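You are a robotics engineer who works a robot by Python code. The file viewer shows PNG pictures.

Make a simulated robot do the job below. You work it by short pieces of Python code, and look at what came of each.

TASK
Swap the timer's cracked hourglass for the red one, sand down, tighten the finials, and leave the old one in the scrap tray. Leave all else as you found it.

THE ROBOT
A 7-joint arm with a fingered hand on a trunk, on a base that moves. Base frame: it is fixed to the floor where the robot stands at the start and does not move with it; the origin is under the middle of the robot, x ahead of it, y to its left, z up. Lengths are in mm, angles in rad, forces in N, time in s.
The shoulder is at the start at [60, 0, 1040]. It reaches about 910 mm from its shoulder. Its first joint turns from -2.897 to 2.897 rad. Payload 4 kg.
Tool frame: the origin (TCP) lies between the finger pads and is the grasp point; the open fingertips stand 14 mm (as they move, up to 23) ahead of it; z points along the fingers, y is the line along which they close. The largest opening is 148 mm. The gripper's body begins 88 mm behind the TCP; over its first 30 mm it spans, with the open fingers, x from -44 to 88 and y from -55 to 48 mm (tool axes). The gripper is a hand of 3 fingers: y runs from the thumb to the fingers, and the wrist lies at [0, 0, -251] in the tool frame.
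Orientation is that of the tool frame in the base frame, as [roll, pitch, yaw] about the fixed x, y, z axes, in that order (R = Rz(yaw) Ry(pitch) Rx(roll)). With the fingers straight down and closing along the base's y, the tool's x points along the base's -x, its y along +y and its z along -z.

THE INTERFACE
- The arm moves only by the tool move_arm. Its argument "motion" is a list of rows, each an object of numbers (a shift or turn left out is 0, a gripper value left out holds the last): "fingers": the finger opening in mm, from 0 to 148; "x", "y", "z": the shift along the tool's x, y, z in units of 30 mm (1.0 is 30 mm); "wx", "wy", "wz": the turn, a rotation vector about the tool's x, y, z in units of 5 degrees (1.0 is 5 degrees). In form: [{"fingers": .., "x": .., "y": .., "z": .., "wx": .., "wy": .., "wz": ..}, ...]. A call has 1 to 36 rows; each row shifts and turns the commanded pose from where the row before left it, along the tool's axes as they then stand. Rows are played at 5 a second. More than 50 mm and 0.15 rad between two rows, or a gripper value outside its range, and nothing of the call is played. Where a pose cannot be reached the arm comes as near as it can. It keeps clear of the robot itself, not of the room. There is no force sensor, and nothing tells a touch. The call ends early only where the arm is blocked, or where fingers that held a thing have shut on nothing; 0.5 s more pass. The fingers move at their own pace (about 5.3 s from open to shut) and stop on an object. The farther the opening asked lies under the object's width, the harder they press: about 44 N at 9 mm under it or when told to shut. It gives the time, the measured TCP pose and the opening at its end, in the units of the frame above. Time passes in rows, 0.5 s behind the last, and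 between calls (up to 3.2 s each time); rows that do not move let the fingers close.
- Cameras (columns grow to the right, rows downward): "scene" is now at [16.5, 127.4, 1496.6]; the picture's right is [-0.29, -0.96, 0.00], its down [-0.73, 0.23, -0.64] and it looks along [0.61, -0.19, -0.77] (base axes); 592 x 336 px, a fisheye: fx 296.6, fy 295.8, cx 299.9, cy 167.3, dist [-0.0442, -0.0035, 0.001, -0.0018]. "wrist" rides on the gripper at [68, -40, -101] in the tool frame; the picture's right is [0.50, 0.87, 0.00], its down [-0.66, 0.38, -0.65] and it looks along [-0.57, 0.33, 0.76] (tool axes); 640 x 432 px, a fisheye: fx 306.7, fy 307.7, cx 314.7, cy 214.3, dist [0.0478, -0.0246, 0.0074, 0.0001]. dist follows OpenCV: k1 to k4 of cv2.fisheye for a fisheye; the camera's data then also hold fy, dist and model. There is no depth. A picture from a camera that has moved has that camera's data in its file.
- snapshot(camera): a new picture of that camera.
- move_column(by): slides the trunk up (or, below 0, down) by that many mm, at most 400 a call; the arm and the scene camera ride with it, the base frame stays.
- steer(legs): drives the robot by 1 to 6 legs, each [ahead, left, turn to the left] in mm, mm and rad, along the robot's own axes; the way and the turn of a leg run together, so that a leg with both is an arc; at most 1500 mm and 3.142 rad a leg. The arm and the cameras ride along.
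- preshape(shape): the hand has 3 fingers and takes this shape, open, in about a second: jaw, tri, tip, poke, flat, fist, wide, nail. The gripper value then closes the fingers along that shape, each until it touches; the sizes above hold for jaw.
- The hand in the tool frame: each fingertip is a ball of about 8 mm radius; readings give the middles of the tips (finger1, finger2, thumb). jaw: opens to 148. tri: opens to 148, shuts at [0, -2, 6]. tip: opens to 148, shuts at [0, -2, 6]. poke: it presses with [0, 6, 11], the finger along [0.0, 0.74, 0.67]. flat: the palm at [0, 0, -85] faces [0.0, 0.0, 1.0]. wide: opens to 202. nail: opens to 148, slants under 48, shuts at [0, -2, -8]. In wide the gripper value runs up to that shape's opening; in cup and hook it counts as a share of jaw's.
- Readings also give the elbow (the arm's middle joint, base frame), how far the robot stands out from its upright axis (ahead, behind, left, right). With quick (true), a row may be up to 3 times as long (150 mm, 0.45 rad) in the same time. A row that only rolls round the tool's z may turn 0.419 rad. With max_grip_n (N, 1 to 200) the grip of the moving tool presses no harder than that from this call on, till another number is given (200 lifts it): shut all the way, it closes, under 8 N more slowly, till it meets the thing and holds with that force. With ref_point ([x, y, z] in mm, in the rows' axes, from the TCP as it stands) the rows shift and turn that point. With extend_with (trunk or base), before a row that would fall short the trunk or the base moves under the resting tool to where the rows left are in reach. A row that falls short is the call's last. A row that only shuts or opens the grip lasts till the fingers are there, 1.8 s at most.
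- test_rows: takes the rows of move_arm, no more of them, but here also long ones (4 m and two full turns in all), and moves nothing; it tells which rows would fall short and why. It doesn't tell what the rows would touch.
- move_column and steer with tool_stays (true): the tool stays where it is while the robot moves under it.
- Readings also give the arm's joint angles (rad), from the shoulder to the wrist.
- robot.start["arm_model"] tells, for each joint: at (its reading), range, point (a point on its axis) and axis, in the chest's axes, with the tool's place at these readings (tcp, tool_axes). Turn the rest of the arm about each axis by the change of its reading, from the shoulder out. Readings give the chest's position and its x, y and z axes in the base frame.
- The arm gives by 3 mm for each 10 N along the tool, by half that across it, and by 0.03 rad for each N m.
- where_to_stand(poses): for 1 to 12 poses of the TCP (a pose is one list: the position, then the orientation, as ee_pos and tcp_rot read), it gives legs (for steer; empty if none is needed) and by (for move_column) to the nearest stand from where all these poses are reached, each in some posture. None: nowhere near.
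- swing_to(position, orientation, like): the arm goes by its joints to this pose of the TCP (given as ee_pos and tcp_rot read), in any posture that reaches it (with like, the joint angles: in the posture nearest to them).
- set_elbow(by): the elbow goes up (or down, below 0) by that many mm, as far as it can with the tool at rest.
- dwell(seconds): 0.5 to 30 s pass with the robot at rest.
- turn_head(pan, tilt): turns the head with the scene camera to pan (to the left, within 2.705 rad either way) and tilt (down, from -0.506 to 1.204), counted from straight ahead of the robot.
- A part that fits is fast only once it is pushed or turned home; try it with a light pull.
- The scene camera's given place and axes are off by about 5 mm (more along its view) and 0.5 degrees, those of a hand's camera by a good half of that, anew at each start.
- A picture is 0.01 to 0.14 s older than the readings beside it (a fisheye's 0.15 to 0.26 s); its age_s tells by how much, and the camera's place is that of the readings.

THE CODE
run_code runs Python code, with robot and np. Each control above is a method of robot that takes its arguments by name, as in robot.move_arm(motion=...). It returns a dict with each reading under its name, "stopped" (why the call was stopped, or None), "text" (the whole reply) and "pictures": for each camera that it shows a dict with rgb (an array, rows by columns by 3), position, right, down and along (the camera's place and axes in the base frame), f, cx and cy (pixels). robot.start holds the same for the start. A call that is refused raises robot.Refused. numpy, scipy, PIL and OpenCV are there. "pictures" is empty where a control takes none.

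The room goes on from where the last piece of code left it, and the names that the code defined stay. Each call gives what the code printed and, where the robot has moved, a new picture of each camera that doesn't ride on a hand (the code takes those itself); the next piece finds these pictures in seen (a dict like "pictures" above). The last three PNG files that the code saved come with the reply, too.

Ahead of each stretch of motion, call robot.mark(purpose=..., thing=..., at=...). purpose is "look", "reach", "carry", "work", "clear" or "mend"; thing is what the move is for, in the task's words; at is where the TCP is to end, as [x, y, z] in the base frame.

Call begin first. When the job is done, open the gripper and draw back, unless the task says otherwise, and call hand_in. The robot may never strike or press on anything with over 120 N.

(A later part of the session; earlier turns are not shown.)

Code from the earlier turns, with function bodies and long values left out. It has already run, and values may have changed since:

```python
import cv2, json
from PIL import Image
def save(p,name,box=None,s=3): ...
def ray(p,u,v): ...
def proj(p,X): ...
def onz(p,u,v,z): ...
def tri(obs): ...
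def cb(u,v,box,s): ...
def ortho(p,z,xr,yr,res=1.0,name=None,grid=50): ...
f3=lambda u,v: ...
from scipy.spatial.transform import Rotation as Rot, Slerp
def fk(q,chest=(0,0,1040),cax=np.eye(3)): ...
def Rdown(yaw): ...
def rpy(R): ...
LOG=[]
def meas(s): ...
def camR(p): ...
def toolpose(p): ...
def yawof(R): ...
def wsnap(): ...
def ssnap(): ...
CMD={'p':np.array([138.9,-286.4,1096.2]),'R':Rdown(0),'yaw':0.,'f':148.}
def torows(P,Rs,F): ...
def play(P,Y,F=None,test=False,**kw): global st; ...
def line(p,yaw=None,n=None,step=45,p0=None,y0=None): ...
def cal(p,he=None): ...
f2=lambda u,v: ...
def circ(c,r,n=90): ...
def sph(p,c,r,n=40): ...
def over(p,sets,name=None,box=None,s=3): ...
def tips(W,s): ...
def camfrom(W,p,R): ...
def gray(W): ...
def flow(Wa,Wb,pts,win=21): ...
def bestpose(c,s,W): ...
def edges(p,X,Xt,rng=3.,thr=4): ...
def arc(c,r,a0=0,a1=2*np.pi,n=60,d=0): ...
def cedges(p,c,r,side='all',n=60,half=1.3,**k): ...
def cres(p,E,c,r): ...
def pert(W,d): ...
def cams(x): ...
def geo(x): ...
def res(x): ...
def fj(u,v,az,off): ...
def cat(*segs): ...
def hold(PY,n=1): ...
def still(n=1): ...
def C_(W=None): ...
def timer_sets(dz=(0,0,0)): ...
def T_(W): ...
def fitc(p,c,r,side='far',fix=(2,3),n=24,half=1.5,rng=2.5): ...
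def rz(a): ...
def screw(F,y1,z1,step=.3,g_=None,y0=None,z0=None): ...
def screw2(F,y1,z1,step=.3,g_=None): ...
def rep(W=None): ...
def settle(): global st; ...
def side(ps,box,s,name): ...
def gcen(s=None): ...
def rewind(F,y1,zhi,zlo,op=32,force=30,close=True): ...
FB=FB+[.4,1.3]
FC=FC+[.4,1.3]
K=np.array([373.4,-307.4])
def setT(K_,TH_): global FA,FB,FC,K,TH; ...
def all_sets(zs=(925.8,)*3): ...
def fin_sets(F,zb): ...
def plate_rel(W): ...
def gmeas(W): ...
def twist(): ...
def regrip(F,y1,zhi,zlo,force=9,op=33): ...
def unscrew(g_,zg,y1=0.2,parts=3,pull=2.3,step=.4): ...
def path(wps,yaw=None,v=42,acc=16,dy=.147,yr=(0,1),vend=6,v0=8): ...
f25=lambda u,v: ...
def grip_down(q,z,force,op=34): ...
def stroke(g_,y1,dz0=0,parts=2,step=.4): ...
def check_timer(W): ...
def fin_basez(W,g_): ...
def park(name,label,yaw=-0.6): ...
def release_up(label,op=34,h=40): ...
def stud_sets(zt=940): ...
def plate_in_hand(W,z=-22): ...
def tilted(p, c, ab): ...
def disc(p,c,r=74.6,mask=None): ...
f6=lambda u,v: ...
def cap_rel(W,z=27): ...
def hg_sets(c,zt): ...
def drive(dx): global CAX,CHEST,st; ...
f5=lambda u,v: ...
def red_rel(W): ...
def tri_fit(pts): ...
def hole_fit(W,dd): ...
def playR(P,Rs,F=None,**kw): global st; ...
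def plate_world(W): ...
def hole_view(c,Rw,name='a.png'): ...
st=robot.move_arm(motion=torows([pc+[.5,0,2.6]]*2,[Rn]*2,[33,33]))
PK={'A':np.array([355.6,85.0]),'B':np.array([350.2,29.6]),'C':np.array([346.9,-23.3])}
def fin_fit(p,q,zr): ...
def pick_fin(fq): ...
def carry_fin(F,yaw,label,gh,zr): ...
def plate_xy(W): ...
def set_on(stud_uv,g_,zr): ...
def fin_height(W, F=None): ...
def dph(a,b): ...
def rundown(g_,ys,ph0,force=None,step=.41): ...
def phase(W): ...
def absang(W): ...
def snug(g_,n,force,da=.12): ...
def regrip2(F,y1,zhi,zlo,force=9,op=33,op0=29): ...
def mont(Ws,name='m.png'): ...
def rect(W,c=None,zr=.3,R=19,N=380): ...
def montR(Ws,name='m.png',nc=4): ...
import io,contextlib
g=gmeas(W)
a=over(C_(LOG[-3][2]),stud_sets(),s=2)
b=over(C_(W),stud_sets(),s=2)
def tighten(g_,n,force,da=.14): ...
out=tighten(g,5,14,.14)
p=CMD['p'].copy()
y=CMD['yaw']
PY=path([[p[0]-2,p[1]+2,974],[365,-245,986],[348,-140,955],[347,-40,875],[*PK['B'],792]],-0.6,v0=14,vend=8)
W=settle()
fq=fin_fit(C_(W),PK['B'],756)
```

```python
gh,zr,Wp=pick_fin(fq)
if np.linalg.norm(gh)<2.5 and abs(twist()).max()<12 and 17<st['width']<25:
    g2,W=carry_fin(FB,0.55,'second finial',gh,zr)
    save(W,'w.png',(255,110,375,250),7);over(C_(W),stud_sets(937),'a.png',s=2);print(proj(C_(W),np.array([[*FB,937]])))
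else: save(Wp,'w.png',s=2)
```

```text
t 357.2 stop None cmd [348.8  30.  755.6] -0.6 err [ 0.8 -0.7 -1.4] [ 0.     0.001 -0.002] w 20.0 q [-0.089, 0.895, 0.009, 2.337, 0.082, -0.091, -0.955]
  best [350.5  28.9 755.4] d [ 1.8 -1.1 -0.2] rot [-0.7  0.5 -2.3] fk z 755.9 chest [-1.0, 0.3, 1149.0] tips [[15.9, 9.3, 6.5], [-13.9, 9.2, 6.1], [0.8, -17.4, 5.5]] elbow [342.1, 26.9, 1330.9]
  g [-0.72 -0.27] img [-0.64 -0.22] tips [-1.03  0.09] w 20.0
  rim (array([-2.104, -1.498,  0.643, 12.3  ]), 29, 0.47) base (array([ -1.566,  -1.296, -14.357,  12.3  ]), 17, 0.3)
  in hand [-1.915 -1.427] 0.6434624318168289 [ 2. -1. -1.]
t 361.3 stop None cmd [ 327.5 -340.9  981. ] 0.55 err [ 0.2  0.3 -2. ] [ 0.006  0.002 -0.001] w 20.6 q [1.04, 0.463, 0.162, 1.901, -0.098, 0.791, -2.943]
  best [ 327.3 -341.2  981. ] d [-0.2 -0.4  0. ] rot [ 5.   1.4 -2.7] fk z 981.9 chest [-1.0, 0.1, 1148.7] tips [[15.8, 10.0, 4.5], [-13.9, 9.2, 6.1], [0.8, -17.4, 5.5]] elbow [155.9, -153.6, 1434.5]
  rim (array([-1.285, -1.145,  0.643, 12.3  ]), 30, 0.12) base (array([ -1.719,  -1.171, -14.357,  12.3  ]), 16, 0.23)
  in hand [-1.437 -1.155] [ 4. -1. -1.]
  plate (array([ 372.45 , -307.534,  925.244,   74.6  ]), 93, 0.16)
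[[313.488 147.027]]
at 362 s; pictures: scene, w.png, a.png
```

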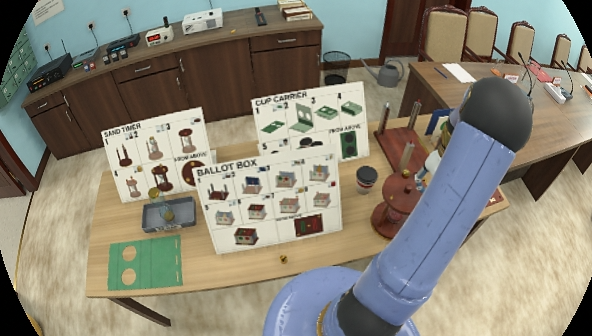

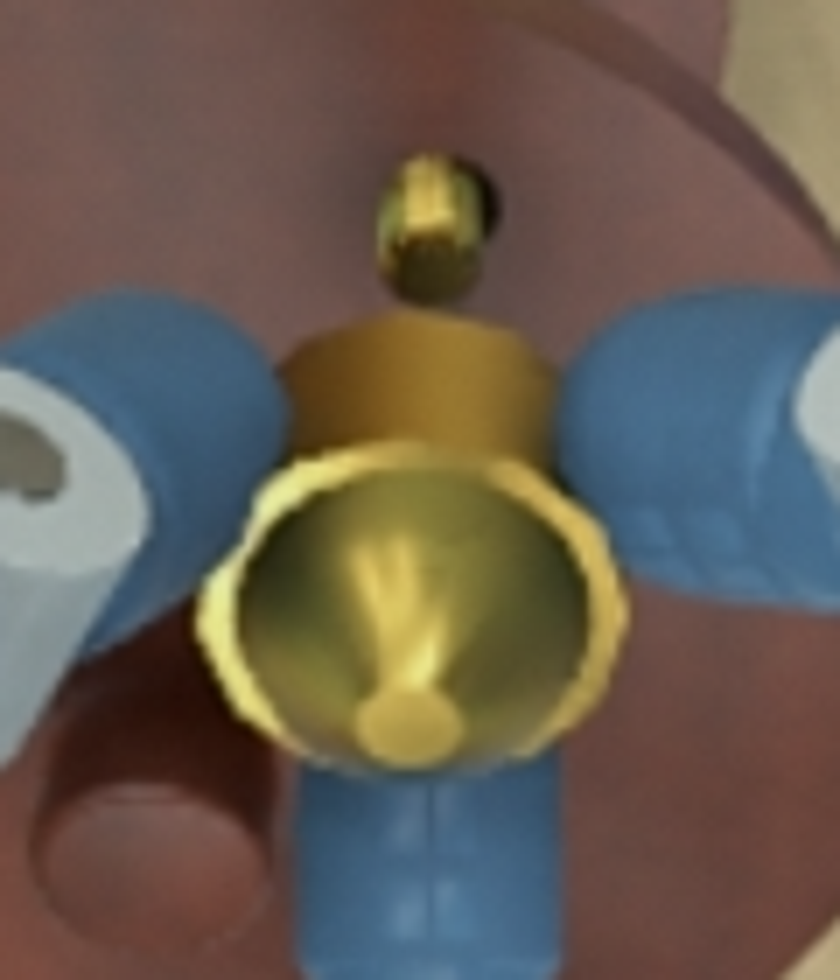

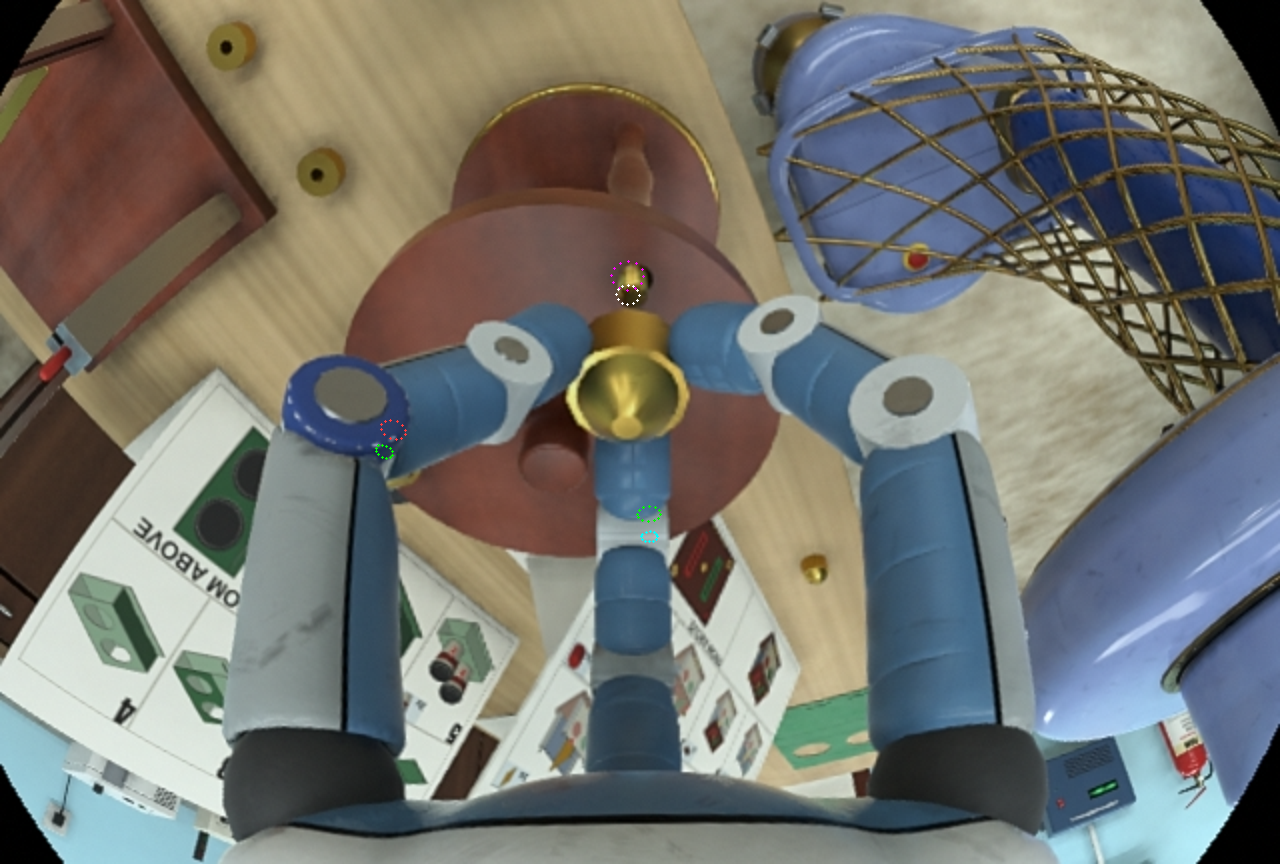

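```python
g=np.array([-1.15,-0.8])
W=set_on(cb(430,268,(255,110),7),g,zr)
side([LOG[-3][2],LOG[-1][2]],(255,130,375,250),6,'w.png');print(absang(LOG[-1][2]))
```

```text
stud [ 325.806 -341.713] offset [-0.903  0.815]
t 363.0 stop None cmd [ 326.6 -340.   954.1] 0.55 err [ 0.9 -0.2 -0.1] [ 0.005  0.001 -0.001] w 20.6 q [1.134, 0.524, 0.281, 1.923, -0.206, 0.728, -2.85]
  best [ 327.1 -340.5  954.2] d [ 0.5 -0.4  0.1] rot [ 5.3  1.4 -3.1] fk z 954.2 chest [-1.0, 0.2, 1149.3] tips [[15.8, 10.0, 4.5], [-14.5, 8.5, 5.8], [0.8, -17.4, 5.5]] elbow [150.0, -176.4, 1421.8]
  offset [-0.493  0.379] base over plate 14.889637443600918
t 365.0 stop None cmd [ 326.2 -339.7  945.6] 0.55 err [ 0.6 -1.2  1. ] [ 0.004  0.001 -0.001] w 20.5 q [1.175, 0.545, 0.332, 1.929, -0.258, 0.712, -2.808]
  best [ 326.7 -340.8  946.7] d [ 0.6 -1.1  1.1] rot [ 3.9  0.2 -2.7] fk z 946.8 chest [-1.3, 0.2, 1148.6] tips [[15.8, 10.0, 4.5], [-14.1, 8.9, 5.5], [0.8, -17.4, 5.5]] elbow [147.8, -181.8, 1418.3]
  rim (array([-1.346, -0.793,  0.643, 12.3  ]), 30, 0.36) base (array([ -1.742,  -0.855, -14.357,  12.3  ]), 14, 0.19)
  base over plate 6.333164879567562 [ 372.549 -308.437  926.018] [-1.485 -0.815] [ 4.  0. -1.]
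(np.float64(3.7570926196921306), (2.4, 0.18, 84, array([-1.42, -0.79])))
at 366 s; pictures: scene, w.png
```

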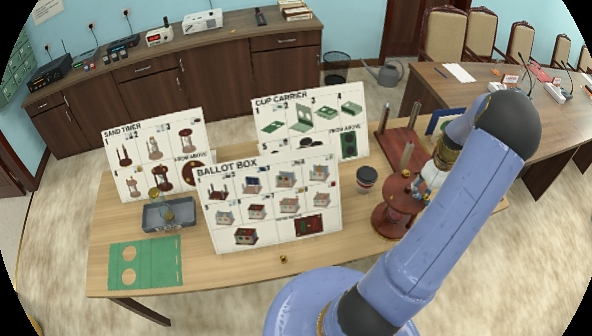

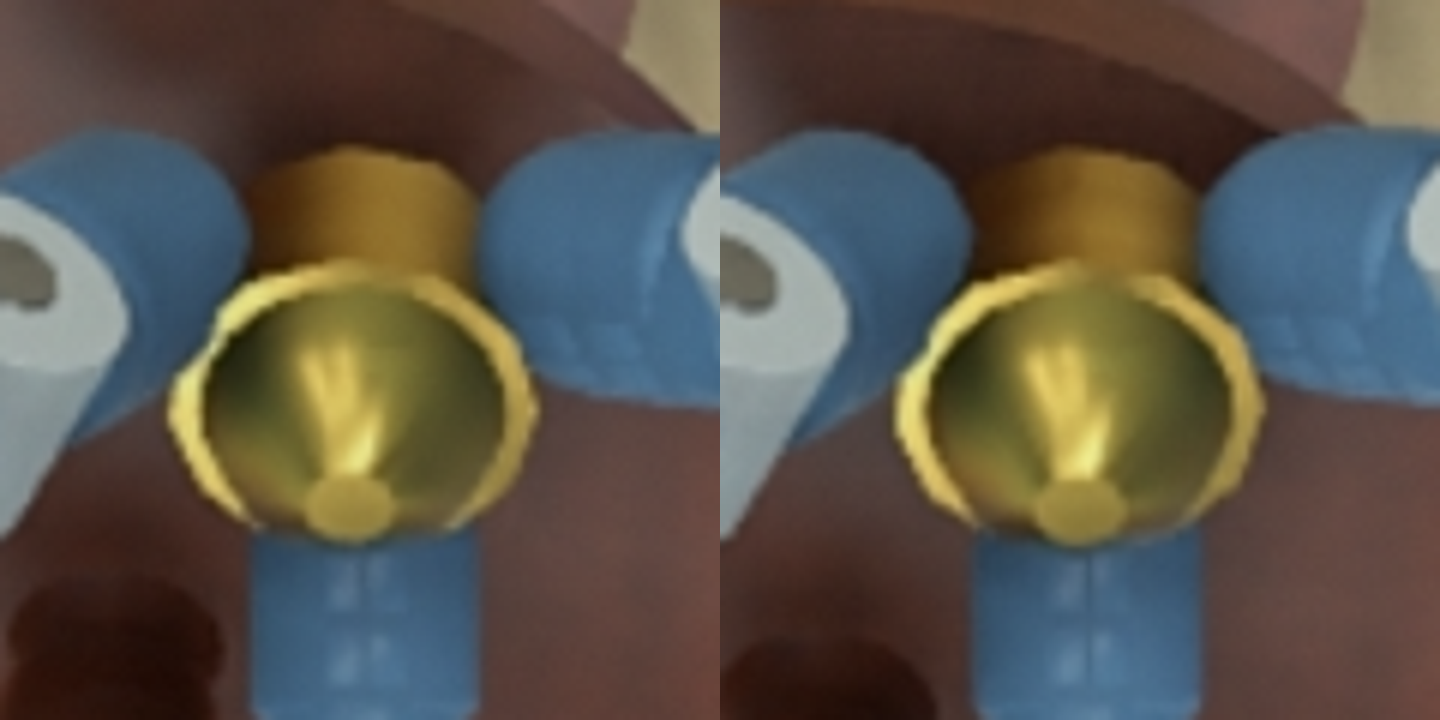

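```python
robot.mark(purpose='work',thing='second finial',at=[*FB,941])
g=np.array([-1.1,-0.6])
ok=stroke(g,-5.85,parts=2);W=settle();rep();print(absang(W),twist());fin_height(W,FB);gm=gmeas(W)
Fc=CMD['p'][:2]+rz(CMD['yaw'])@g;print(Fc)
side([LOG[-3][2],LOG[-1][2]],(255,130,375,250),6,'w.png')
```

```text
t 367.6 stop None cmd [ 324.8 -341.9  944.9] -2.65 err [ 0.8 -1.2  0.2] [ 0.    -0.002 -0.009] w 22.5 q [0.565, 0.564, -0.431, 1.929, 0.347, 0.721, -0.113]
  best [ 326.  -342.8  945.4] d [ 1.2 -0.9  0.5] rot [ 0.4 -1.6 -9.2] fk z 945.7 chest [-0.9, 0.4, 1148.6] tips [[15.8, 10.0, 4.5], [-14.1, 8.9, 5.5], [0.2, -18.2, 5.4]] elbow [226.9, -123.3, 1416.2]
  twist [ 5. -1. -3.] turned -3.2
t 369.5 stop None cmd [ 326.3 -339.8  944.1] -5.85 err [ 0.5 -1.1  0.6] [-0.005 -0.006 -0.007] w 20.7 q [0.087, 0.871, -1.117, 1.939, 0.967, 0.993, 2.611]
  best [ 326.2 -340.7  945. ] d [-0.1 -0.9  0.9] rot [-2.9 -4.9 -7.1] fk z 945.1 chest [-1.1, 0.3, 1148.9] tips [[15.8, 10.0, 4.5], [-13.5, 7.9, 6.5], [0.1, -18.0, 6.5]] elbow [323.0, -52.9, 1353.8]
  twist [ 7.  1. -6.] turned -6.4
  best [ 326.6 -341.   945.2] d [ 0.3 -1.2  1.1] rot [-3.5 -5.3 -5.8] fk z 945.5 chest [-1.1, 0.4, 1148.9] tips [[15.8, 10.0, 4.5], [-13.5, 7.9, 6.5], [0.1, -18.0, 6.5]] elbow [323.0, -52.9, 1353.8]
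(np.float64(28.784628090712843), (4.3, 0.15, 78, array([-1.38, -1.  ]))) [ 7.  1. -6.]
  plate [ 372.29 -309.    925.81] finial foot over plate 5.39 (28, 0.47)
  g [-1.08 -0.39] img [-0.39  0.01] tips [-1.83 -0.57] w 20.7
[ 325.531 -340.806]
at 370 s; pictures: scene, w.png
```

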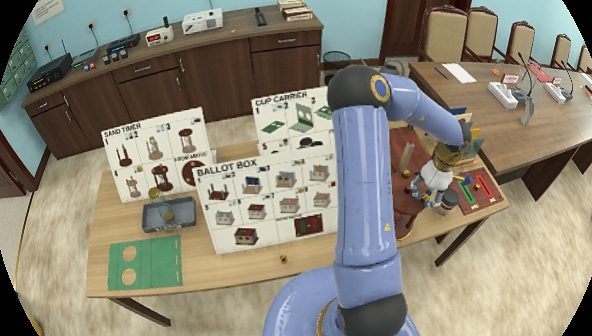

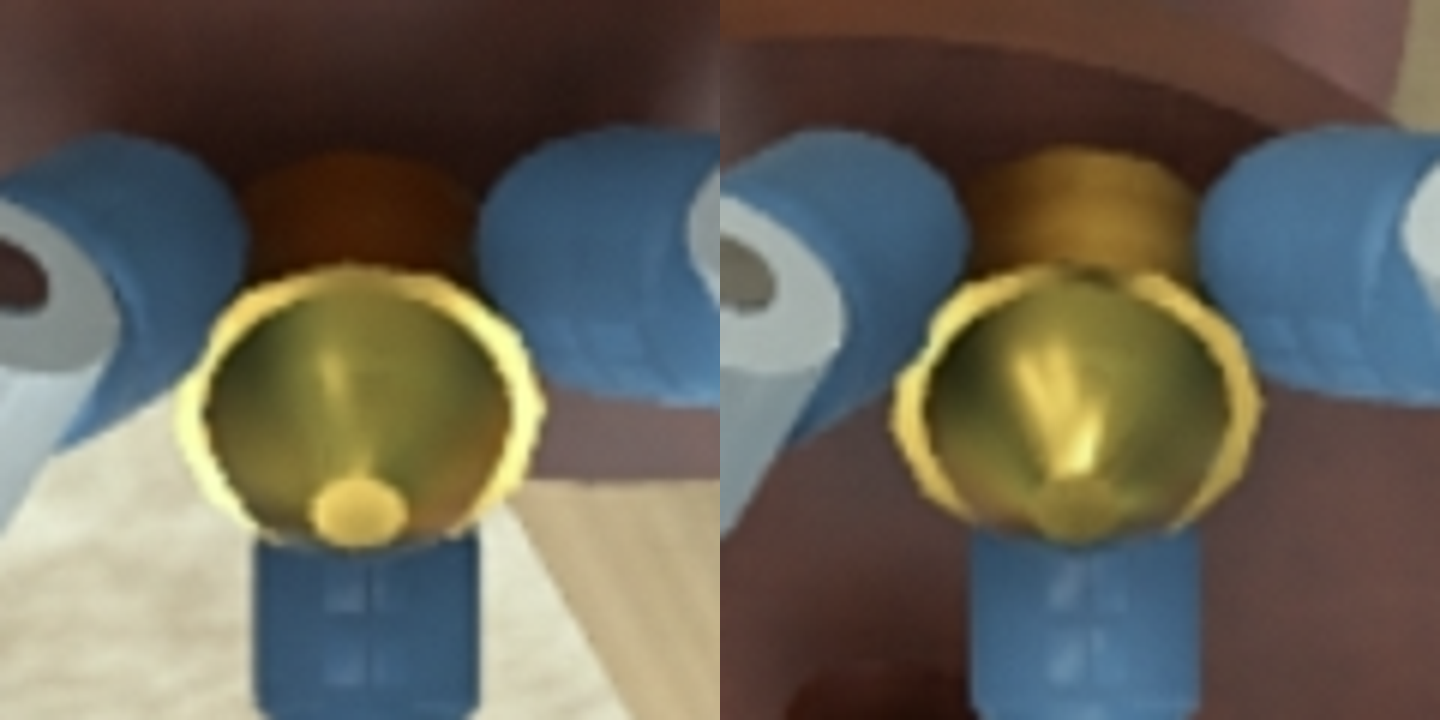

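```python
for z in (945.0,943.6):
    g=regrip(Fc,0.55,949,z,9);W=LOG[-1][2];print(absang(W),twist());fin_height(W,FB)
    if np.linalg.norm(g)>2.2 or abs(twist()).max()>12 or not 17<st['width']<25: print('STOP');break
    if not stroke(g,-5.85,parts=1): break
    print(absang(LOG[-1][2]))
side([LOG[-3][2],LOG[-1][2]],(255,130,375,250),6,'w.png')
```

```text
t 376.2 stop None cmd [ 325.5 -340.8  945. ] 0.55 err [ 1.1 -0.9 -1.2] [ 0.002  0.001 -0.002] w 20.2 q [1.175, 0.55, 0.328, 1.929, -0.264, 0.707, -2.806]
  best [ 326.3 -341.7  944.1] d [ 0.8 -0.9 -0.9] rot [ 2.5  1.4 -3.3] fk z 944.5 chest [-0.9, -0.0, 1148.9] tips [[15.8, 10.0, 4.5], [-15.4, 9.5, 6.6], [0.1, -17.3, 5.3]] elbow [148.6, -184.3, 1416.6]
  g [-0.35  0.19] img [-0.26  0.24] tips [-0.34  0.72] w 20.5
(np.float64(28.82588481045233), (-2.5, 0.15, 87, array([0.31, 0.47]))) [ 1.  1. -1.]
  plate [ 372.96 -306.86  925.08] finial foot over plate 4.51 (27, 0.53)
t 380.4 stop None cmd [ 325.5 -340.9  943.5] -5.85 err [ 1.3 -1.1 -0.9] [ 0.001 -0.003 -0.002] w 21.2 q [0.087, 0.895, -1.129, 1.93, 0.988, 1.012, 2.594]
  best [ 326.4 -342.4  942.5] d [ 0.8 -1.5 -0.9] rot [ 1.9 -2.8 -2.7] fk z 942.6 chest [-1.2, 0.2, 1149.2] tips [[15.8, 10.0, 4.5], [-15.4, 9.5, 6.6], [0.1, -17.3, 5.3]] elbow [330.5, -55.1, 1349.5]
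  twist [ 1.  1. -1.] turned -6.4
(np.float64(23.56675629606949), (-1.1, 0.12, 90, array([0.24, 0.72])))
t 386.7 stop None cmd [ 325.5 -340.8  943.6] 0.55 err [ 1.2 -2.4 -1.2] [-0.001  0.    -0.003] w 19.8 q [1.159, 0.55, 0.311, 1.929, -0.25, 0.702, -2.819]
  best [ 326.9 -342.3  943.2] d [ 1.3 -1.5 -0.4] rot [-0.1 -0.4 -1.2] fk z 943.4 chest [-1.0, -0.0, 1149.1] tips [[16.2, 9.0, 6.3], [-15.9, 8.9, 5.8], [0.1, -17.3, 5.3]] elbow [151.9, -187.3, 1420.4]
  g [-0.62  0.68] img [-0.75  0.61] tips [-0.18  0.73] w 19.8
(np.float64(24.04304094575327), (-7.4, 0.18, 95, array([-0.4 ,  0.85]))) [-3.  3. -0.]
  plate [ 372.62 -307.71  925.02] finial foot over plate 3.54 (27, 0.56)
t 390.9 stop None cmd [ 325.5 -340.9  942.1] -5.85 err [ 1.9 -1.7 -1.6] [-0.006 -0.003 -0.005] w 20.3 q [0.079, 0.901, -1.138, 1.936, 0.997, 1.009, 2.592]
  best [ 326.  -342.4  941.5] d [ 0.5 -1.5 -0.5] rot [-5.  -1.8 -6.5] fk z 942.0 chest [-1.3, -0.0, 1149.1] tips [[14.3, 9.1, 6.3], [-16.1, 8.2, 6.0], [0.1, -17.3, 5.3]] elbow [329.1, -54.4, 1348.9]
  twist [1. 2. 2.] turned -6.4
(np.float64(16.34492484774001), (-8.1, 0.17, 97, array([-0.11,  0.76])))
at 391 s; pictures: scene, w.png
```

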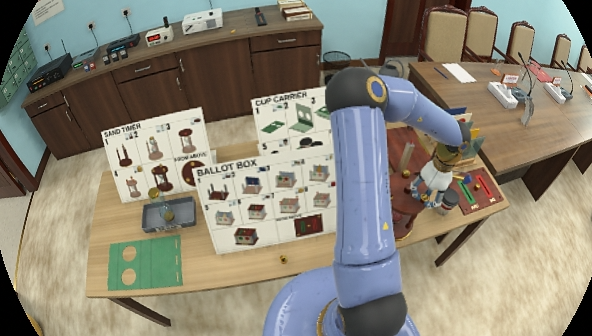

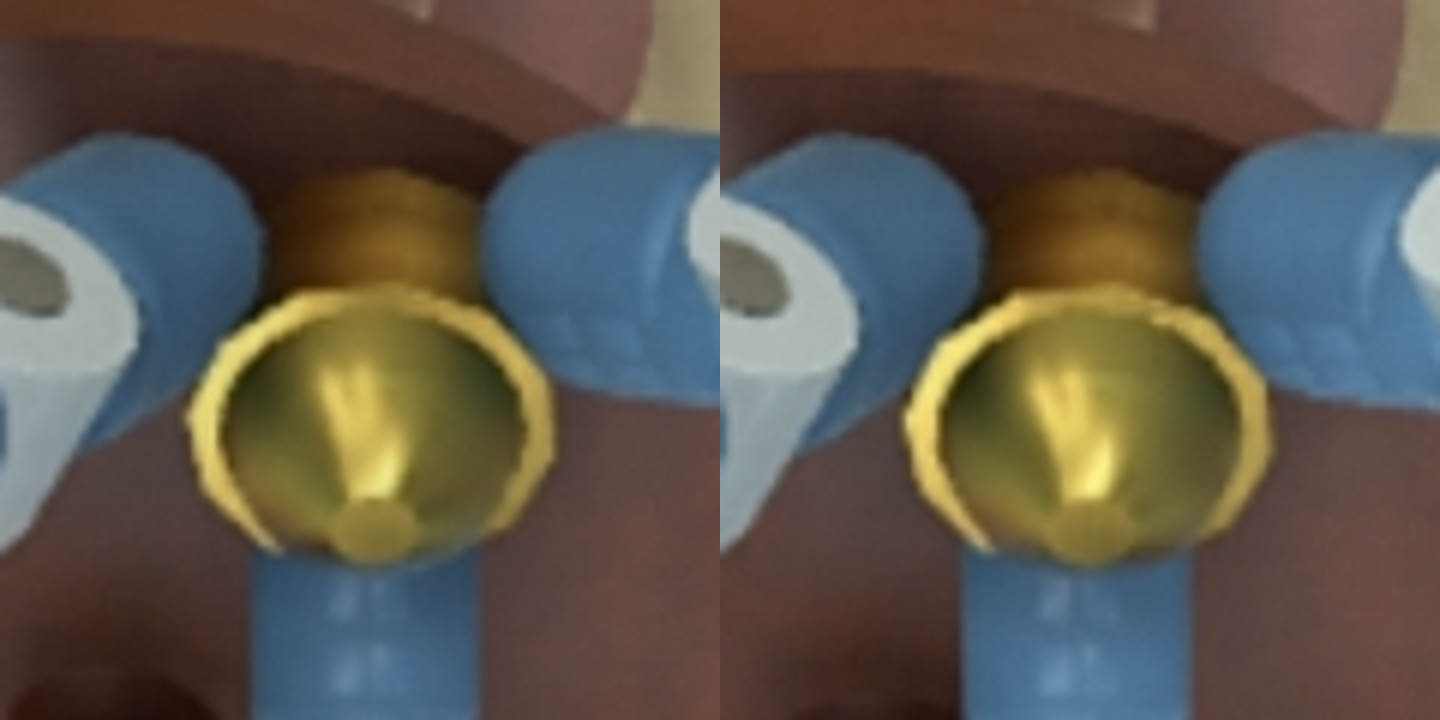

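```python
g=regrip(Fc+[.2,-.2],0.55,949,942.9,12);W=LOG[-1][2];print(absang(W),twist());fin_height(W,FB)
print('C');[fin_height(LOG[i][2],FC) for i in (68,72,75,78,164,169,172,175,189)]
print('B');[fin_height(LOG[i][2],FB) for i in (46,51,54,57)];
```

```text
t 397.0 stop None cmd [ 325.7 -341.   942.9] 0.55 err [ 0.7 -1.3 -1.6] [-0.001  0.003 -0.004] w 22.3 q [1.143, 0.552, 0.293, 1.929, -0.244, 0.698, -2.817]
  best [ 326.3 -341.9  941.6] d [ 0.6 -0.9 -1.3] rot [-0.2  4.3 -5.9] fk z 941.6 chest [-1.7, 0.5, 1150.4] tips [[16.2, 9.3, 6.6], [-14.8, 8.4, 5.9], [-0.1, -17.4, 5.3]] elbow [152.0, -182.8, 1418.7]
  g [-1.1   0.37] img [-1.31  0.25] tips [-0.95  0.29] w 22.3
(np.float64(15.974796155630514), (14.8, 0.15, 92, array([-0.89,  0.54]))) [ 1.  3. -3.]
  plate [ 371.62 -308.82  925.4 ] finial foot over plate 2.84 (26, 0.53)
C
  plate [ 373.17 -308.12  925.5 ] finial foot over plate 0.86 (25, 0.43)
  plate [ 373.12 -308.1   925.3 ] finial foot over plate 1.76 (26, 0.59)
  plate [ 373.02 -308.    925.27] finial foot over plate 2.96 (24, 0.46)
  plate [ 372.64 -308.15  925.93] finial foot over plate 4.5 (26, 0.28)
  plate [ 373.62 -309.57  925.63] finial foot over plate 6.82 (25, 0.43)
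  plate [ 373.48 -309.03  925.64] finial foot over plate 5.7 (26, 0.59)
  plate [ 373.31 -308.99  924.92] finial foot over plate 4.41 (22, 0.27)
  plate [ 373.04 -308.96  925.61] finial foot over plate 3.24 (21, 0.16)
  plate [ 372.5  -307.86  925.24] finial foot over plate -0.21 (16, 0.43)
B
  plate [ 372.57 -307.77  925.29] finial foot over plate 0.04 (27, 0.55)
  plate [ 372.36 -307.43  925.67] finial foot over plate 1.55 (28, 0.71)
  plate [ 372.39 -307.54  924.78] finial foot over plate 2.56 (27, 0.33)
  plate [ 372.1  -307.07  925.27] finial foot over plate 4.14 (23, 0.38)
at 398 s; pictures: scene
```

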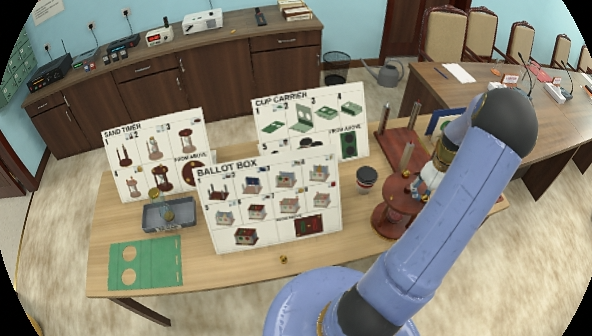

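```python
def lookat(p,X,half=28,N=420):
    # pinhole re-projection centred on X, z up
    o=p['position'];d=np.array(X)-o;D=np.linalg.norm(d);d/=D;r=np.cross(d,[0,0,1]);r/=np.linalg.norm(r);u=np.cross(r,d)
    a=np.linspace(-half,half,N);A,B=np.meshgrid(a,-a);Q=np.array(X)+A.reshape(-1,1)*r+B.reshape(-1,1)*u
    uv=proj(p,Q).reshape(N,N,2).astype(np.float32);im=cv2.remap(p['rgb'],uv[...,0],uv[...,1],cv2.INTER_CUBIC)
    return im,np.degrees(np.arcsin(-d[2])),D
def grid(ims,name,nc=4):
    N=ims[0].shape[0];M=np.zeros((N*((len(ims)+nc-1)//nc),N*nc,3),np.uint8)
    for i,im in enumerate(ims): M[N*(i//nc):N*(i//nc+1),N*(i%nc):N*(i%nc+1)]=im
    Image.fromarray(M).save(name)
print(len(LOG))
ims=[]
for i in list(range(24,62))+list(range(208,len(LOG))):
    c,s,W=LOG[i];p=C_(W);uv=proj(p,np.array([[*FC,938]]))[0]
    if 20<uv[0]<620 and 15<uv[1]<400 and np.linalg.norm(c['p'][:2]-K)<120 and not (i+1<len(LOG) and np.allclose(LOG[i+1][0]['p'],c['p']) and LOG[i+1][0]['yaw']==c['yaw']):
        im,el,D=lookat(p,[*FC,938],N=240);im=im.copy();cv2.putText(im,'%d y%.1f e%.0f'%(i,c['yaw'],el),(3,16),0,.55,(255,255,255),2);ims.append(im)
grid(ims,'m.png',7)
```

```text
232
at 398 s; pictures: m.png
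```

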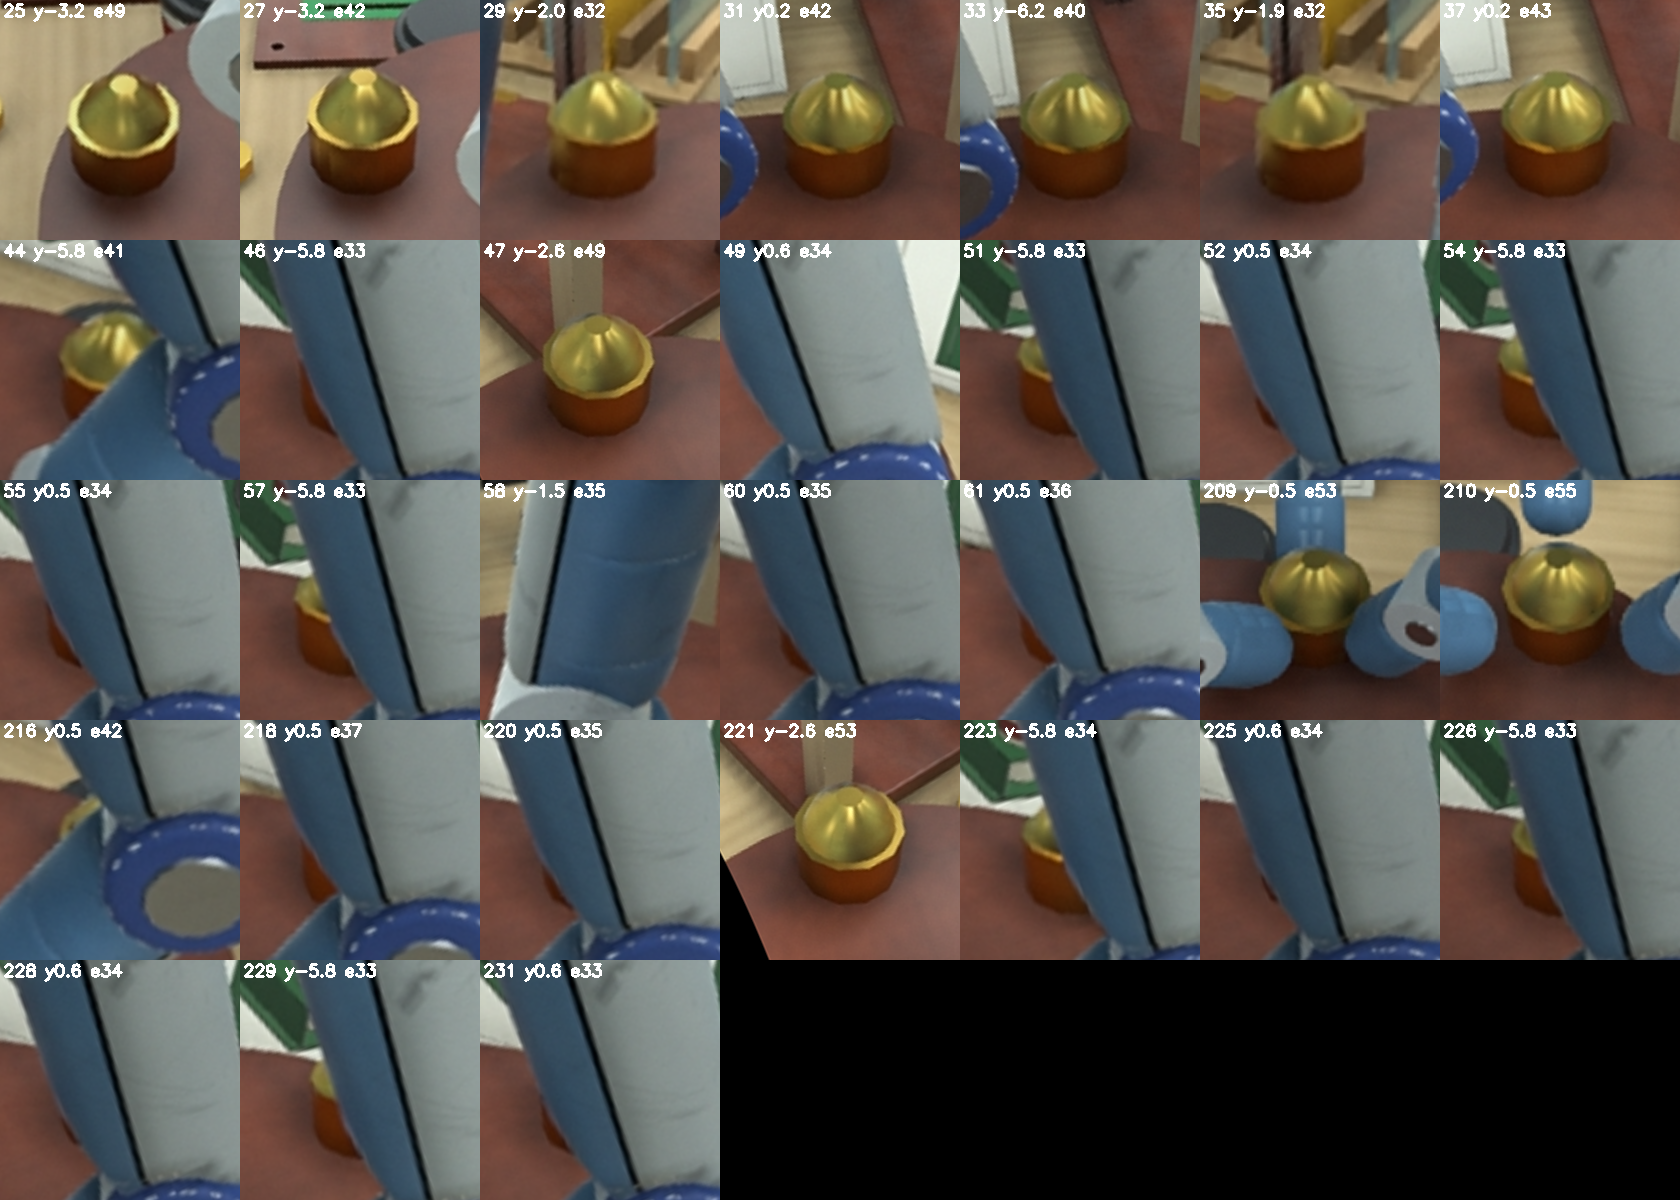

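```python
def h2(W,F):
    c=phase(W)[3];uv=proj(T_(W),np.array([[*c,.3]]))[0];p=C_(W);k=plate_xy(W);Fq=F+(k[:2]-K);o,d=ray(p,*uv)
    t=((Fq-o[:2])@d[:2])/(d[:2]@d[:2]);X=o+d*t;lat=np.cross(np.r_[d[:2]/np.linalg.norm(d[:2]),0],np.r_[X[:2]-Fq,0])[2]
    t0=((F-o[:2])@d[:2])/(d[:2]@d[:2])
    return round(X[2]-15-k[2],2),round(lat,2),round((o+d*t0)[2]-15-925.8,2)
for nm,F,ii in (('C out',FC,(68,69,70,72,73,75,76,78,79,81)),('C in',FC,(164,165,167,169,170,172,173,175,177,180,181,183,187,189,191,193,197,199,203,205,209)),('B out',FB,(46,47,49,51,52,54,55,57,58,60)),('B in',FB,(220,221,223,225,226,228,229,231))):
    print(nm)
    for i in ii: print('  ',i,round(LOG[i][0]['yaw'],2),[float(v) for v in h2(LOG[i][2],F)])
```

```text
C out
   68 -5.78 [0.12, 0.19, 0.92]
   69 -2.59 [-2.0, 0.2, -1.31]
   70 0.6 [8.76, 1.11, 1.77]
   72 -5.78 [1.38, 0.34, 1.96]
   73 0.6 [4.56, 0.2, 3.08]
   75 -5.78 [2.35, 0.29, 2.95]
   76 0.6 [6.42, 0.38, 3.91]
   78 -5.78 [3.71, 0.27, 4.56]
   79 -1.5 [2.05, 2.47, 3.63]
   81 0.6 [9.1, 0.59, 10.79]
C in
   164 0.6 [6.64, 0.17, 6.21]
   165 -2.59 [9.71, -3.59, 1.92]
   167 -5.78 [5.25, 0.14, 4.28]
   169 0.6 [5.39, 0.36, 5.52]
   170 -5.78 [2.25, 0.6, 4.26]
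   172 0.6 [3.99, 0.23, 3.35]
   173 -5.78 [-0.41, -0.55, 2.47]
   175 0.6 [2.78, 0.11, 2.73]
   177 -3.4 [1.18, -0.1, -0.35]
   180 -4.4 [0.4, -0.66, 0.45]
   181 -5.15 [-1.33, 1.23, 1.19]
   183 -5.8 [0.75, -0.22, 0.82]
   187 -6.04 [0.69, -0.32, 0.61]
   189 0.6 [0.17, -0.71, 0.69]
   191 0.48 [0.58, -0.45, 0.82]
   193 0.36 [0.49, -0.43, 0.28]
   197 0.24 [0.55, -0.63, 0.62]
   199 0.24 [0.62, -0.74, 0.55]
   203 -0.04 [0.76, -0.53, 0.1]
   205 -0.18 [0.98, -0.46, 0.7]
   209 -0.46 [0.99, -0.36, 1.72]
B out
   46 -5.78 [1.18, 1.35, 1.78]
   47 -2.56 [0.52, -0.54, -2.28]
   49 0.65 [2.29, 1.25, 3.55]
   51 -5.85 [2.14, 1.38, 3.2]
   52 0.55 [3.86, 0.62, 4.19]
   54 -5.85 [3.0, 0.84, 3.06]
   55 0.55 [4.19, -0.78, 6.38]
   57 -5.85 [4.42, 0.71, 5.25]
   58 -1.5 [7.62, 0.7, 2.31]
   60 0.55 [9.1, 0.22, 8.84]
B in
   220 0.55 [6.1, -0.03, 6.72]
   221 -2.65 [3.11, -1.44, 3.15]
   223 -5.85 [5.16, 0.07, 4.61]
   225 0.55 [4.0, -0.27, 5.65]
   226 -5.85 [3.54, 1.28, 3.31]
   228 0.55 [3.34, -0.24, 3.83]
   229 -5.85 [3.22, 1.64, 1.64]
   231 0.55 [2.62, 0.08, 1.64]
at 398 s; pictures: none, as the robot has not moved
```

```python
hit=rundown(g,[-2.56,-3.6,-4.4,-5.0],14.8)
W=settle();rep();print(hit,absang(W),twist(),h2(W,FB))
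```

```text
t 399.6 stop None cmd [ 323.5 -341.6  942.3] -2.56 err [ 3.   0.1 -1.6] [ 0.007 -0.007 -0.005] w 22.2 q [0.569, 0.572, -0.433, 1.934, 0.37, 0.712, -0.229]
  phase (-10.9, 0.15, 90, array([-1.06,  0.67])) slip 4.3 twist [-3. -4. -3.] plate [ 373.9 -309.9] (55, 0.26) dz -0.9
  best [ 325.5 -342.   941.4] d [ 2.  -0.5 -0.9] rot [ 5.3 -7.8 -6.2] fk z 941.5 chest [-1.6, 0.8, 1150.4] tips [[16.1, 7.9, 6.0], [-14.9, 8.7, 4.6], [-0.1, -17.4, 5.3]] elbow [228.3, -127.0, 1416.2]
True (np.float64(21.367024896256908), (-11.6, 0.15, 97, array([-1.2 ,  0.48]))) [-4.  1. -2.] (np.float64(0.37), np.float64(0.4), np.float64(-0.71))
at 400 s; pictures: scene
```

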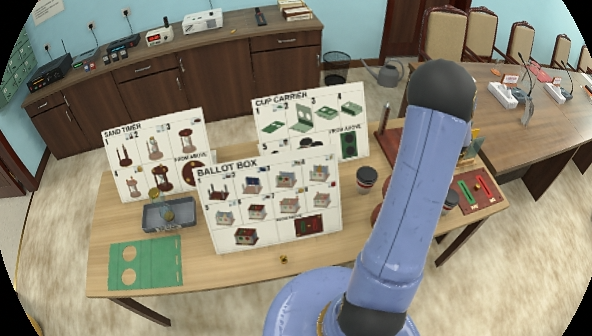

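```python
hit=rundown(g,[-2.9,-3.6,-4.3,-4.9,-5.25,-5.55],-11.6)
W=settle();rep();print(hit,absang(W),twist(),h2(W,FB))
```

```text
t 400.8 stop None cmd [ 323.4 -341.2  942.2] -2.9 err [ 2.5 -0.2  0.2] [ 0.002 -0.005 -0.003] w 22.3 q [0.503, 0.59, -0.515, 1.936, 0.433, 0.724, 0.059]
  phase (-11.8, 0.14, 97, array([-1.14,  0.57])) slip -0.2 twist [-4.  2. -1.] plate [ 373.4 -310.3] (77, 0.2) dz -0.7
t 401.6 stop None cmd [ 323.8 -340.4  942.1] -3.6 err [ 2.4 -0.  -2. ] [-0.    -0.001 -0.009] w 22.1 q [0.375, 0.637, -0.679, 1.936, 0.571, 0.768, 0.658]
  phase (-13.6, 0.18, 89, array([-1.16,  0.18])) slip -2.0 twist [-1.  5. -2.] plate [ 373.8 -310.4] (67, 0.23) dz -0.7
t 402.4 stop None cmd [ 324.5 -340.1  941.9] -4.3 err [ 1.7 -1.2 -1.5] [-0.005  0.    -0.002] w 22.4 q [0.253, 0.707, -0.848, 1.939, 0.723, 0.827, 1.232]
  phase (-13.0, 0.15, 78, array([-1.06,  0.38])) slip -1.4 twist [-4.  3. -2.] plate [ 374.4 -313.4] (90, 0.26) dz -0.8
t 403.4 stop None cmd [ 325.2 -340.3  941.8] -4.9 err [ 1.4 -0.5 -0.6] [-0.003 -0.    -0.005] w 22.4 q [0.175, 0.777, -0.967, 1.936, 0.833, 0.892, 1.758]
  phase (-12.6, 0.19, 82, array([-0.91,  0.25])) slip -1.0 twist [-4. -0. -3.] plate [ 372.2 -309.3] (79, 0.29) dz -0.7
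t 404.5 stop None cmd [ 325.5 -340.5  941.7] -5.25 err [ 2.2 -1.7 -0.8] [-0.003  0.004 -0.003] w 21.8 q [0.136, 0.822, -1.03, 1.93, 0.888, 0.935, 2.066]
  phase (-12.2, 0.18, 82, array([-0.88,  0.34])) slip -0.6 twist [-2. -0. -3.] plate [ 372.6 -309.2] (70, 0.18) dz -0.6
t 405.4 stop None cmd [ 325.7 -340.8  941.7] -5.55 err [ 2.2 -0.8 -0.1] [-0.    -0.001 -0.001] w 21.4 q [0.105, 0.866, -1.091, 1.929, 0.949, 0.981, 2.321]
  phase (-11.6, 0.15, 80, array([-0.95,  0.53])) slip 0.0 twist [-5. -0.  1.] plate [ 373.  -308.4] (78, 0.24) dz 0.1
  best [ 326.7 -341.9  941.4] d [ 1.1 -1.1 -0.2] rot [ 0.5  1.  -1.1] fk z 941.8 chest [-1.3, -0.9, 1149.3] tips [[16.7, 8.2, 5.4], [-14.7, 8.8, 4.9], [-0.1, -17.4, 5.3]] elbow [323.9, -59.0, 1353.0]
False (np.float64(0.14600924398039794), (-11.8, 0.16, 81, array([-0.94,  0.53]))) [-3.  1. -3.] (np.float64(0.72), np.float64(-0.07), np.float64(1.76))
at 406 s; pictures: scene
```

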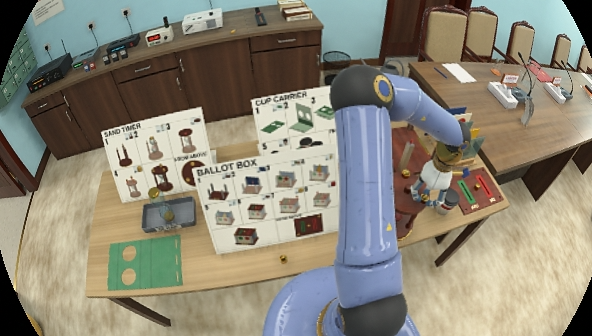

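```python
out=tighten(g,2,12,.16)
```

```text
yaw -5.71 turned -5.7 tot -5.7 lag 3.5 abs 24.5 (-8.6, 0.19, 84, array([-0.36,  0.6 ])) twist [-3.  1. -3.] timer [-0.3 -0.5  0.3] rot [3.7 3.2 4.3] d [ 0.4 -1.2 -0.5] None
yaw -5.87 turned -7.9 tot -13.6 lag 4.7 abs 16.6 (-7.1, 0.19, 82, array([-0.28,  0.61])) twist [-1. -4.  2.] timer [ 0.  -0.1 -0. ] rot [ 4.3 -1.2 -0.3] d [ 0.  -1.7 -0.2] None
at 408 s; pictures: scene
```

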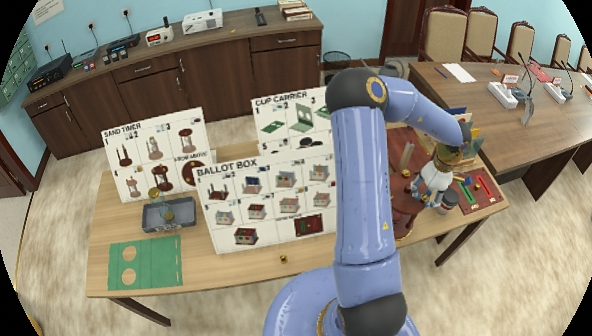

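```python
g=regrip(np.array([325.6,-341.0]),0.55,949,941.6,15);W=LOG[-1][2];print(absang(W),twist(),h2(W,FB))
if np.linalg.norm(g)<2.2 and abs(twist()).max()<12:
    out=tighten(g,9,15,.16);montR(out[-8:])
```

```text
t 414.2 stop None cmd [ 325.6 -341.   941.6] 0.55 err [ 2.4 -1.6 -1.9] [-0.006  0.     0.003] w 22.4 q [1.155, 0.557, 0.309, 1.929, -0.258, 0.689, -2.813]
  best [ 328.2 -342.8  940.2] d [ 2.6 -1.8 -1.4] rot [-4.9 -0.9  2.5] fk z 940.4 chest [-1.2, 0.4, 1150.7] tips [[16.9, 9.9, 6.1], [-15.4, 9.8, 4.7], [-0.4, -16.0, 4.8]] elbow [151.4, -185.6, 1418.1]
  g [-0.79  0.94] img [-1.09  0.77] tips [-0.77  1.94] w 22.4
(np.float64(23.556195369424962), (-8.1, 0.05, 38, array([-0.52,  1.12]))) [-4.  4. -4.] (np.float64(1.8), np.float64(-1.42), np.float64(1.12))
yaw 0.39 turned -3.9 tot -3.9 lag 5.2 abs 19.6 (-3.2, 0.1, 35, array([-0.84,  1.09])) twist [-5.  4. -6.] timer [-0.6 -0.3  0.5] rot [-1.7 -1.5  8. ] d [ 2.2 -1.7 -1.2] None
yaw 0.23 turned -11.0 tot -15.0 lag 3.4 abs 8.6 (-5.3, 0.1, 65, array([-1.09,  1.81])) twist [-8.  5. -4.] timer [-0.1  0.2  0.3] rot [-1.7 -1.8 12.5] d [ 1.6 -1.6 -1. ] None
yaw 0.07 turned -8.5 tot -23.4 lag 4.1 abs 0.1 (-4.5, 0.11, 56, array([-0.54,  1.67])) twist [-10.   3.  -2.] timer [ 2.   1.1 -1.1] rot [-3.3 -5.4 10.6] d [ 0.4 -2.2 -0.9] None
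at 418 s; pictures: scene, m.png
```

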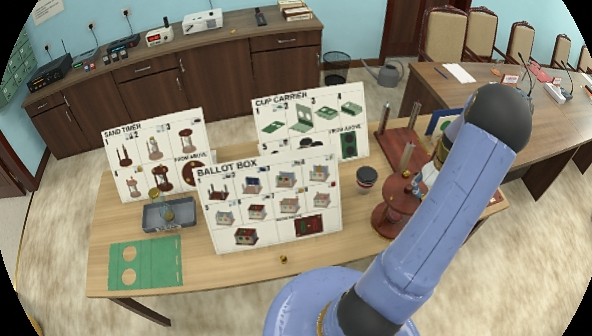

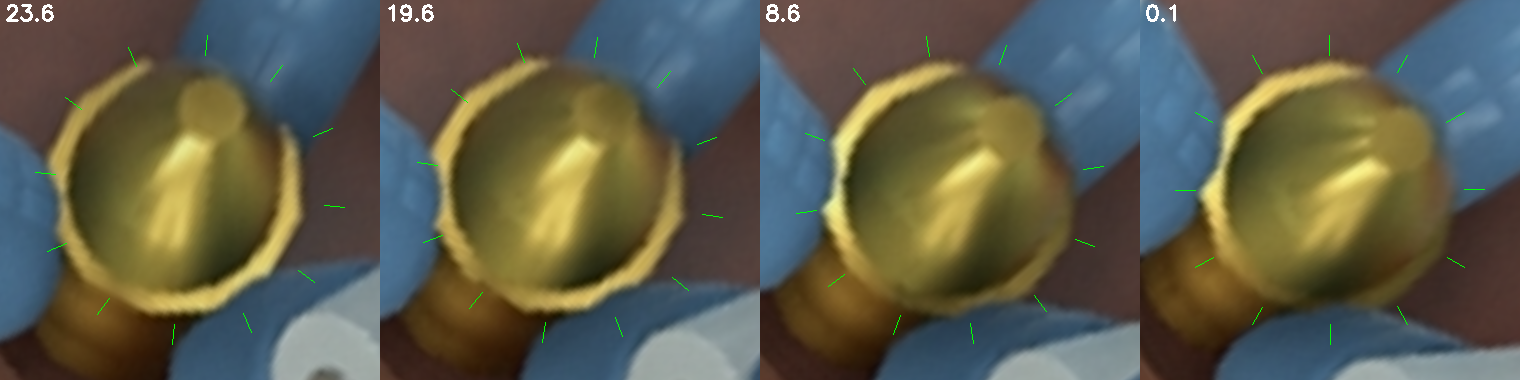

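```python
def tighten(g_,n,force,da=.14):
    W=LOG[-1][2];a0,ph=absang(W);k0=plate_xy(W);F=CMD['p'][:2]+rz(CMD['yaw'])@g_;out=[W];lag=0;tot=0;stall=0
    u=(K-F)/np.linalg.norm(K-F);u=np.array([u[1],-u[0]])
    for i in range(n):
        with contextlib.redirect_stdout(io.StringIO()):
            play(*screw(F,CMD['yaw']-da,CMD['p'][2],.41,g_),max_grip_n=force)
        stp=st['stopped'];W=settle();a,ph=absang(W);k=plate_xy(W);tw=twist();out.append(W);p,R=bestpose(*LOG[-1])
        d=dph(a,a0-np.degrees(da)*.6)-np.degrees(da)*.6;tot+=d;lag+=d+np.degrees(da);a0=a
        print('yaw %.2f turned %.1f tot %.1f lag %.1f abs %.1f'%(CMD['yaw'],d,tot,lag,a),ph,'twist',tw,'timer',(k-k0).round(1),'cw %.1f'%((k-k0)[:2]@u),'rot',(1000*Rot.from_matrix(R@CMD['R'].T).as_rotvec()).round(1),'d',(p-CMD['p']).round(1),stp)
        stall=stall+1 if d>-np.degrees(da)*.3 else 0
        if abs(tw).max()>17 or (k-k0)[:2]@u>2 or np.linalg.norm((k-k0)[:2])>4 or stall>=2 or stp: break
    return out
out=tighten(g,6,15,.15);montR(out[-8:])
```

```text
yaw -0.08 turned -4.1 tot -4.1 lag 4.5 abs 26.0 (-0.3, 0.14, 62, array([-0.63,  1.42])) twist [-6. -0. -2.] timer [-0.9 -0.3  0.9] cw -0.3 rot [-3.3 -3.5 15.4] d [ 1.1 -1.2 -0.7] None
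yaw -0.23 turned -7.3 tot -11.4 lag 5.8 abs 18.7 (1.2, 0.17, 67, array([-0.31,  1.8 ])) twist [-8.  8.  0.] timer [-0.4 -1.2  0.5] cw 0.8 rot [-2.4 -3.  12.1] d [ 0.3 -2.2 -0.9] None
yaw -0.38 turned -3.5 tot -14.9 lag 10.9 abs 15.2 (6.7, 0.41, 28, array([0.8 , 0.38])) twist [ -15. -259.   16.] timer [-0.3  0.5  3.3] cw -0.6 rot [-1.1  0.5  4.8] d [-0.5 -1.8  1.3] None
at 422 s; pictures: scene, m.png
```

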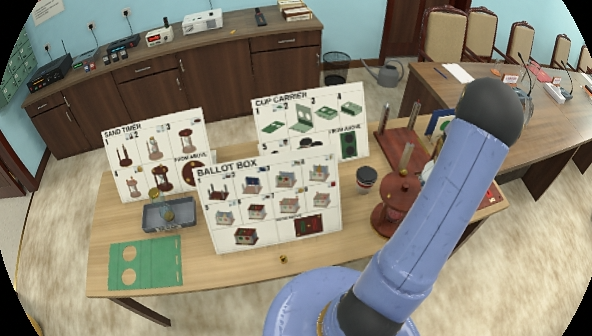

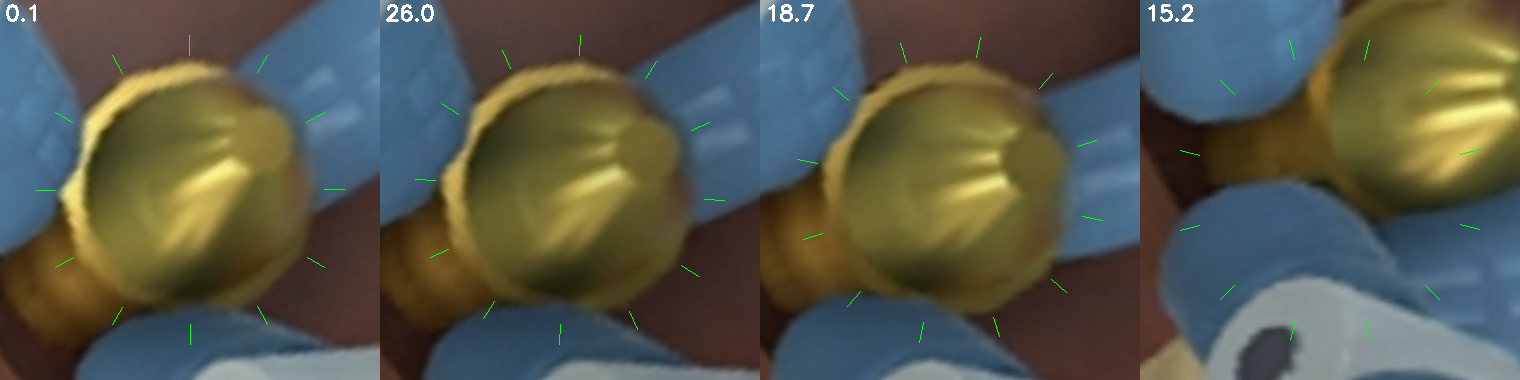

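```python
W=LOG[-1][2];print(st['text'])
over(C_(W),all_sets((None,925.8,925.8)),'a.png',s=2);over(C_(LOG[-3][2]),all_sets((None,925.8,925.8)),'b.png',s=2)
S=ssnap();side([S],(340,140,480,260),7,'s.png')
```

```text
clock: 421.6
ee_pos: [323.4, -342.7, 942.8]
tcp_rot: [-3.14, -0.001, 2.768]
width: 18.1
shape: jaw
fingertips: [[11.8, 13.0, 2.9], [-11.0, -8.1, -1.0], [-0.5, -8.4, 2.6]]
joint angles: [0.986, 0.532, 0.089, 1.93, -0.073, 0.682, -2.047]
elbow: [174.4, -169.3, 1421.8]
trunk travel left (down, up): [-585.0, 5.0]
robot x, y, heading: [-0.1, -1.7, 0.0]
stands out: [382.0, 286.0, 318.0, 401.0]
chest position: [-2.4, -1.1, 1150.9]
chest axes: [[1.0, 0.0008, 0.001], [-0.0008, 1.0, 0.0], [-0.001, 0.0, 1.0]]
head pan, tilt: [-0.298, 0.873]
at 422 s; pictures: a.png, b.png, s.png
```

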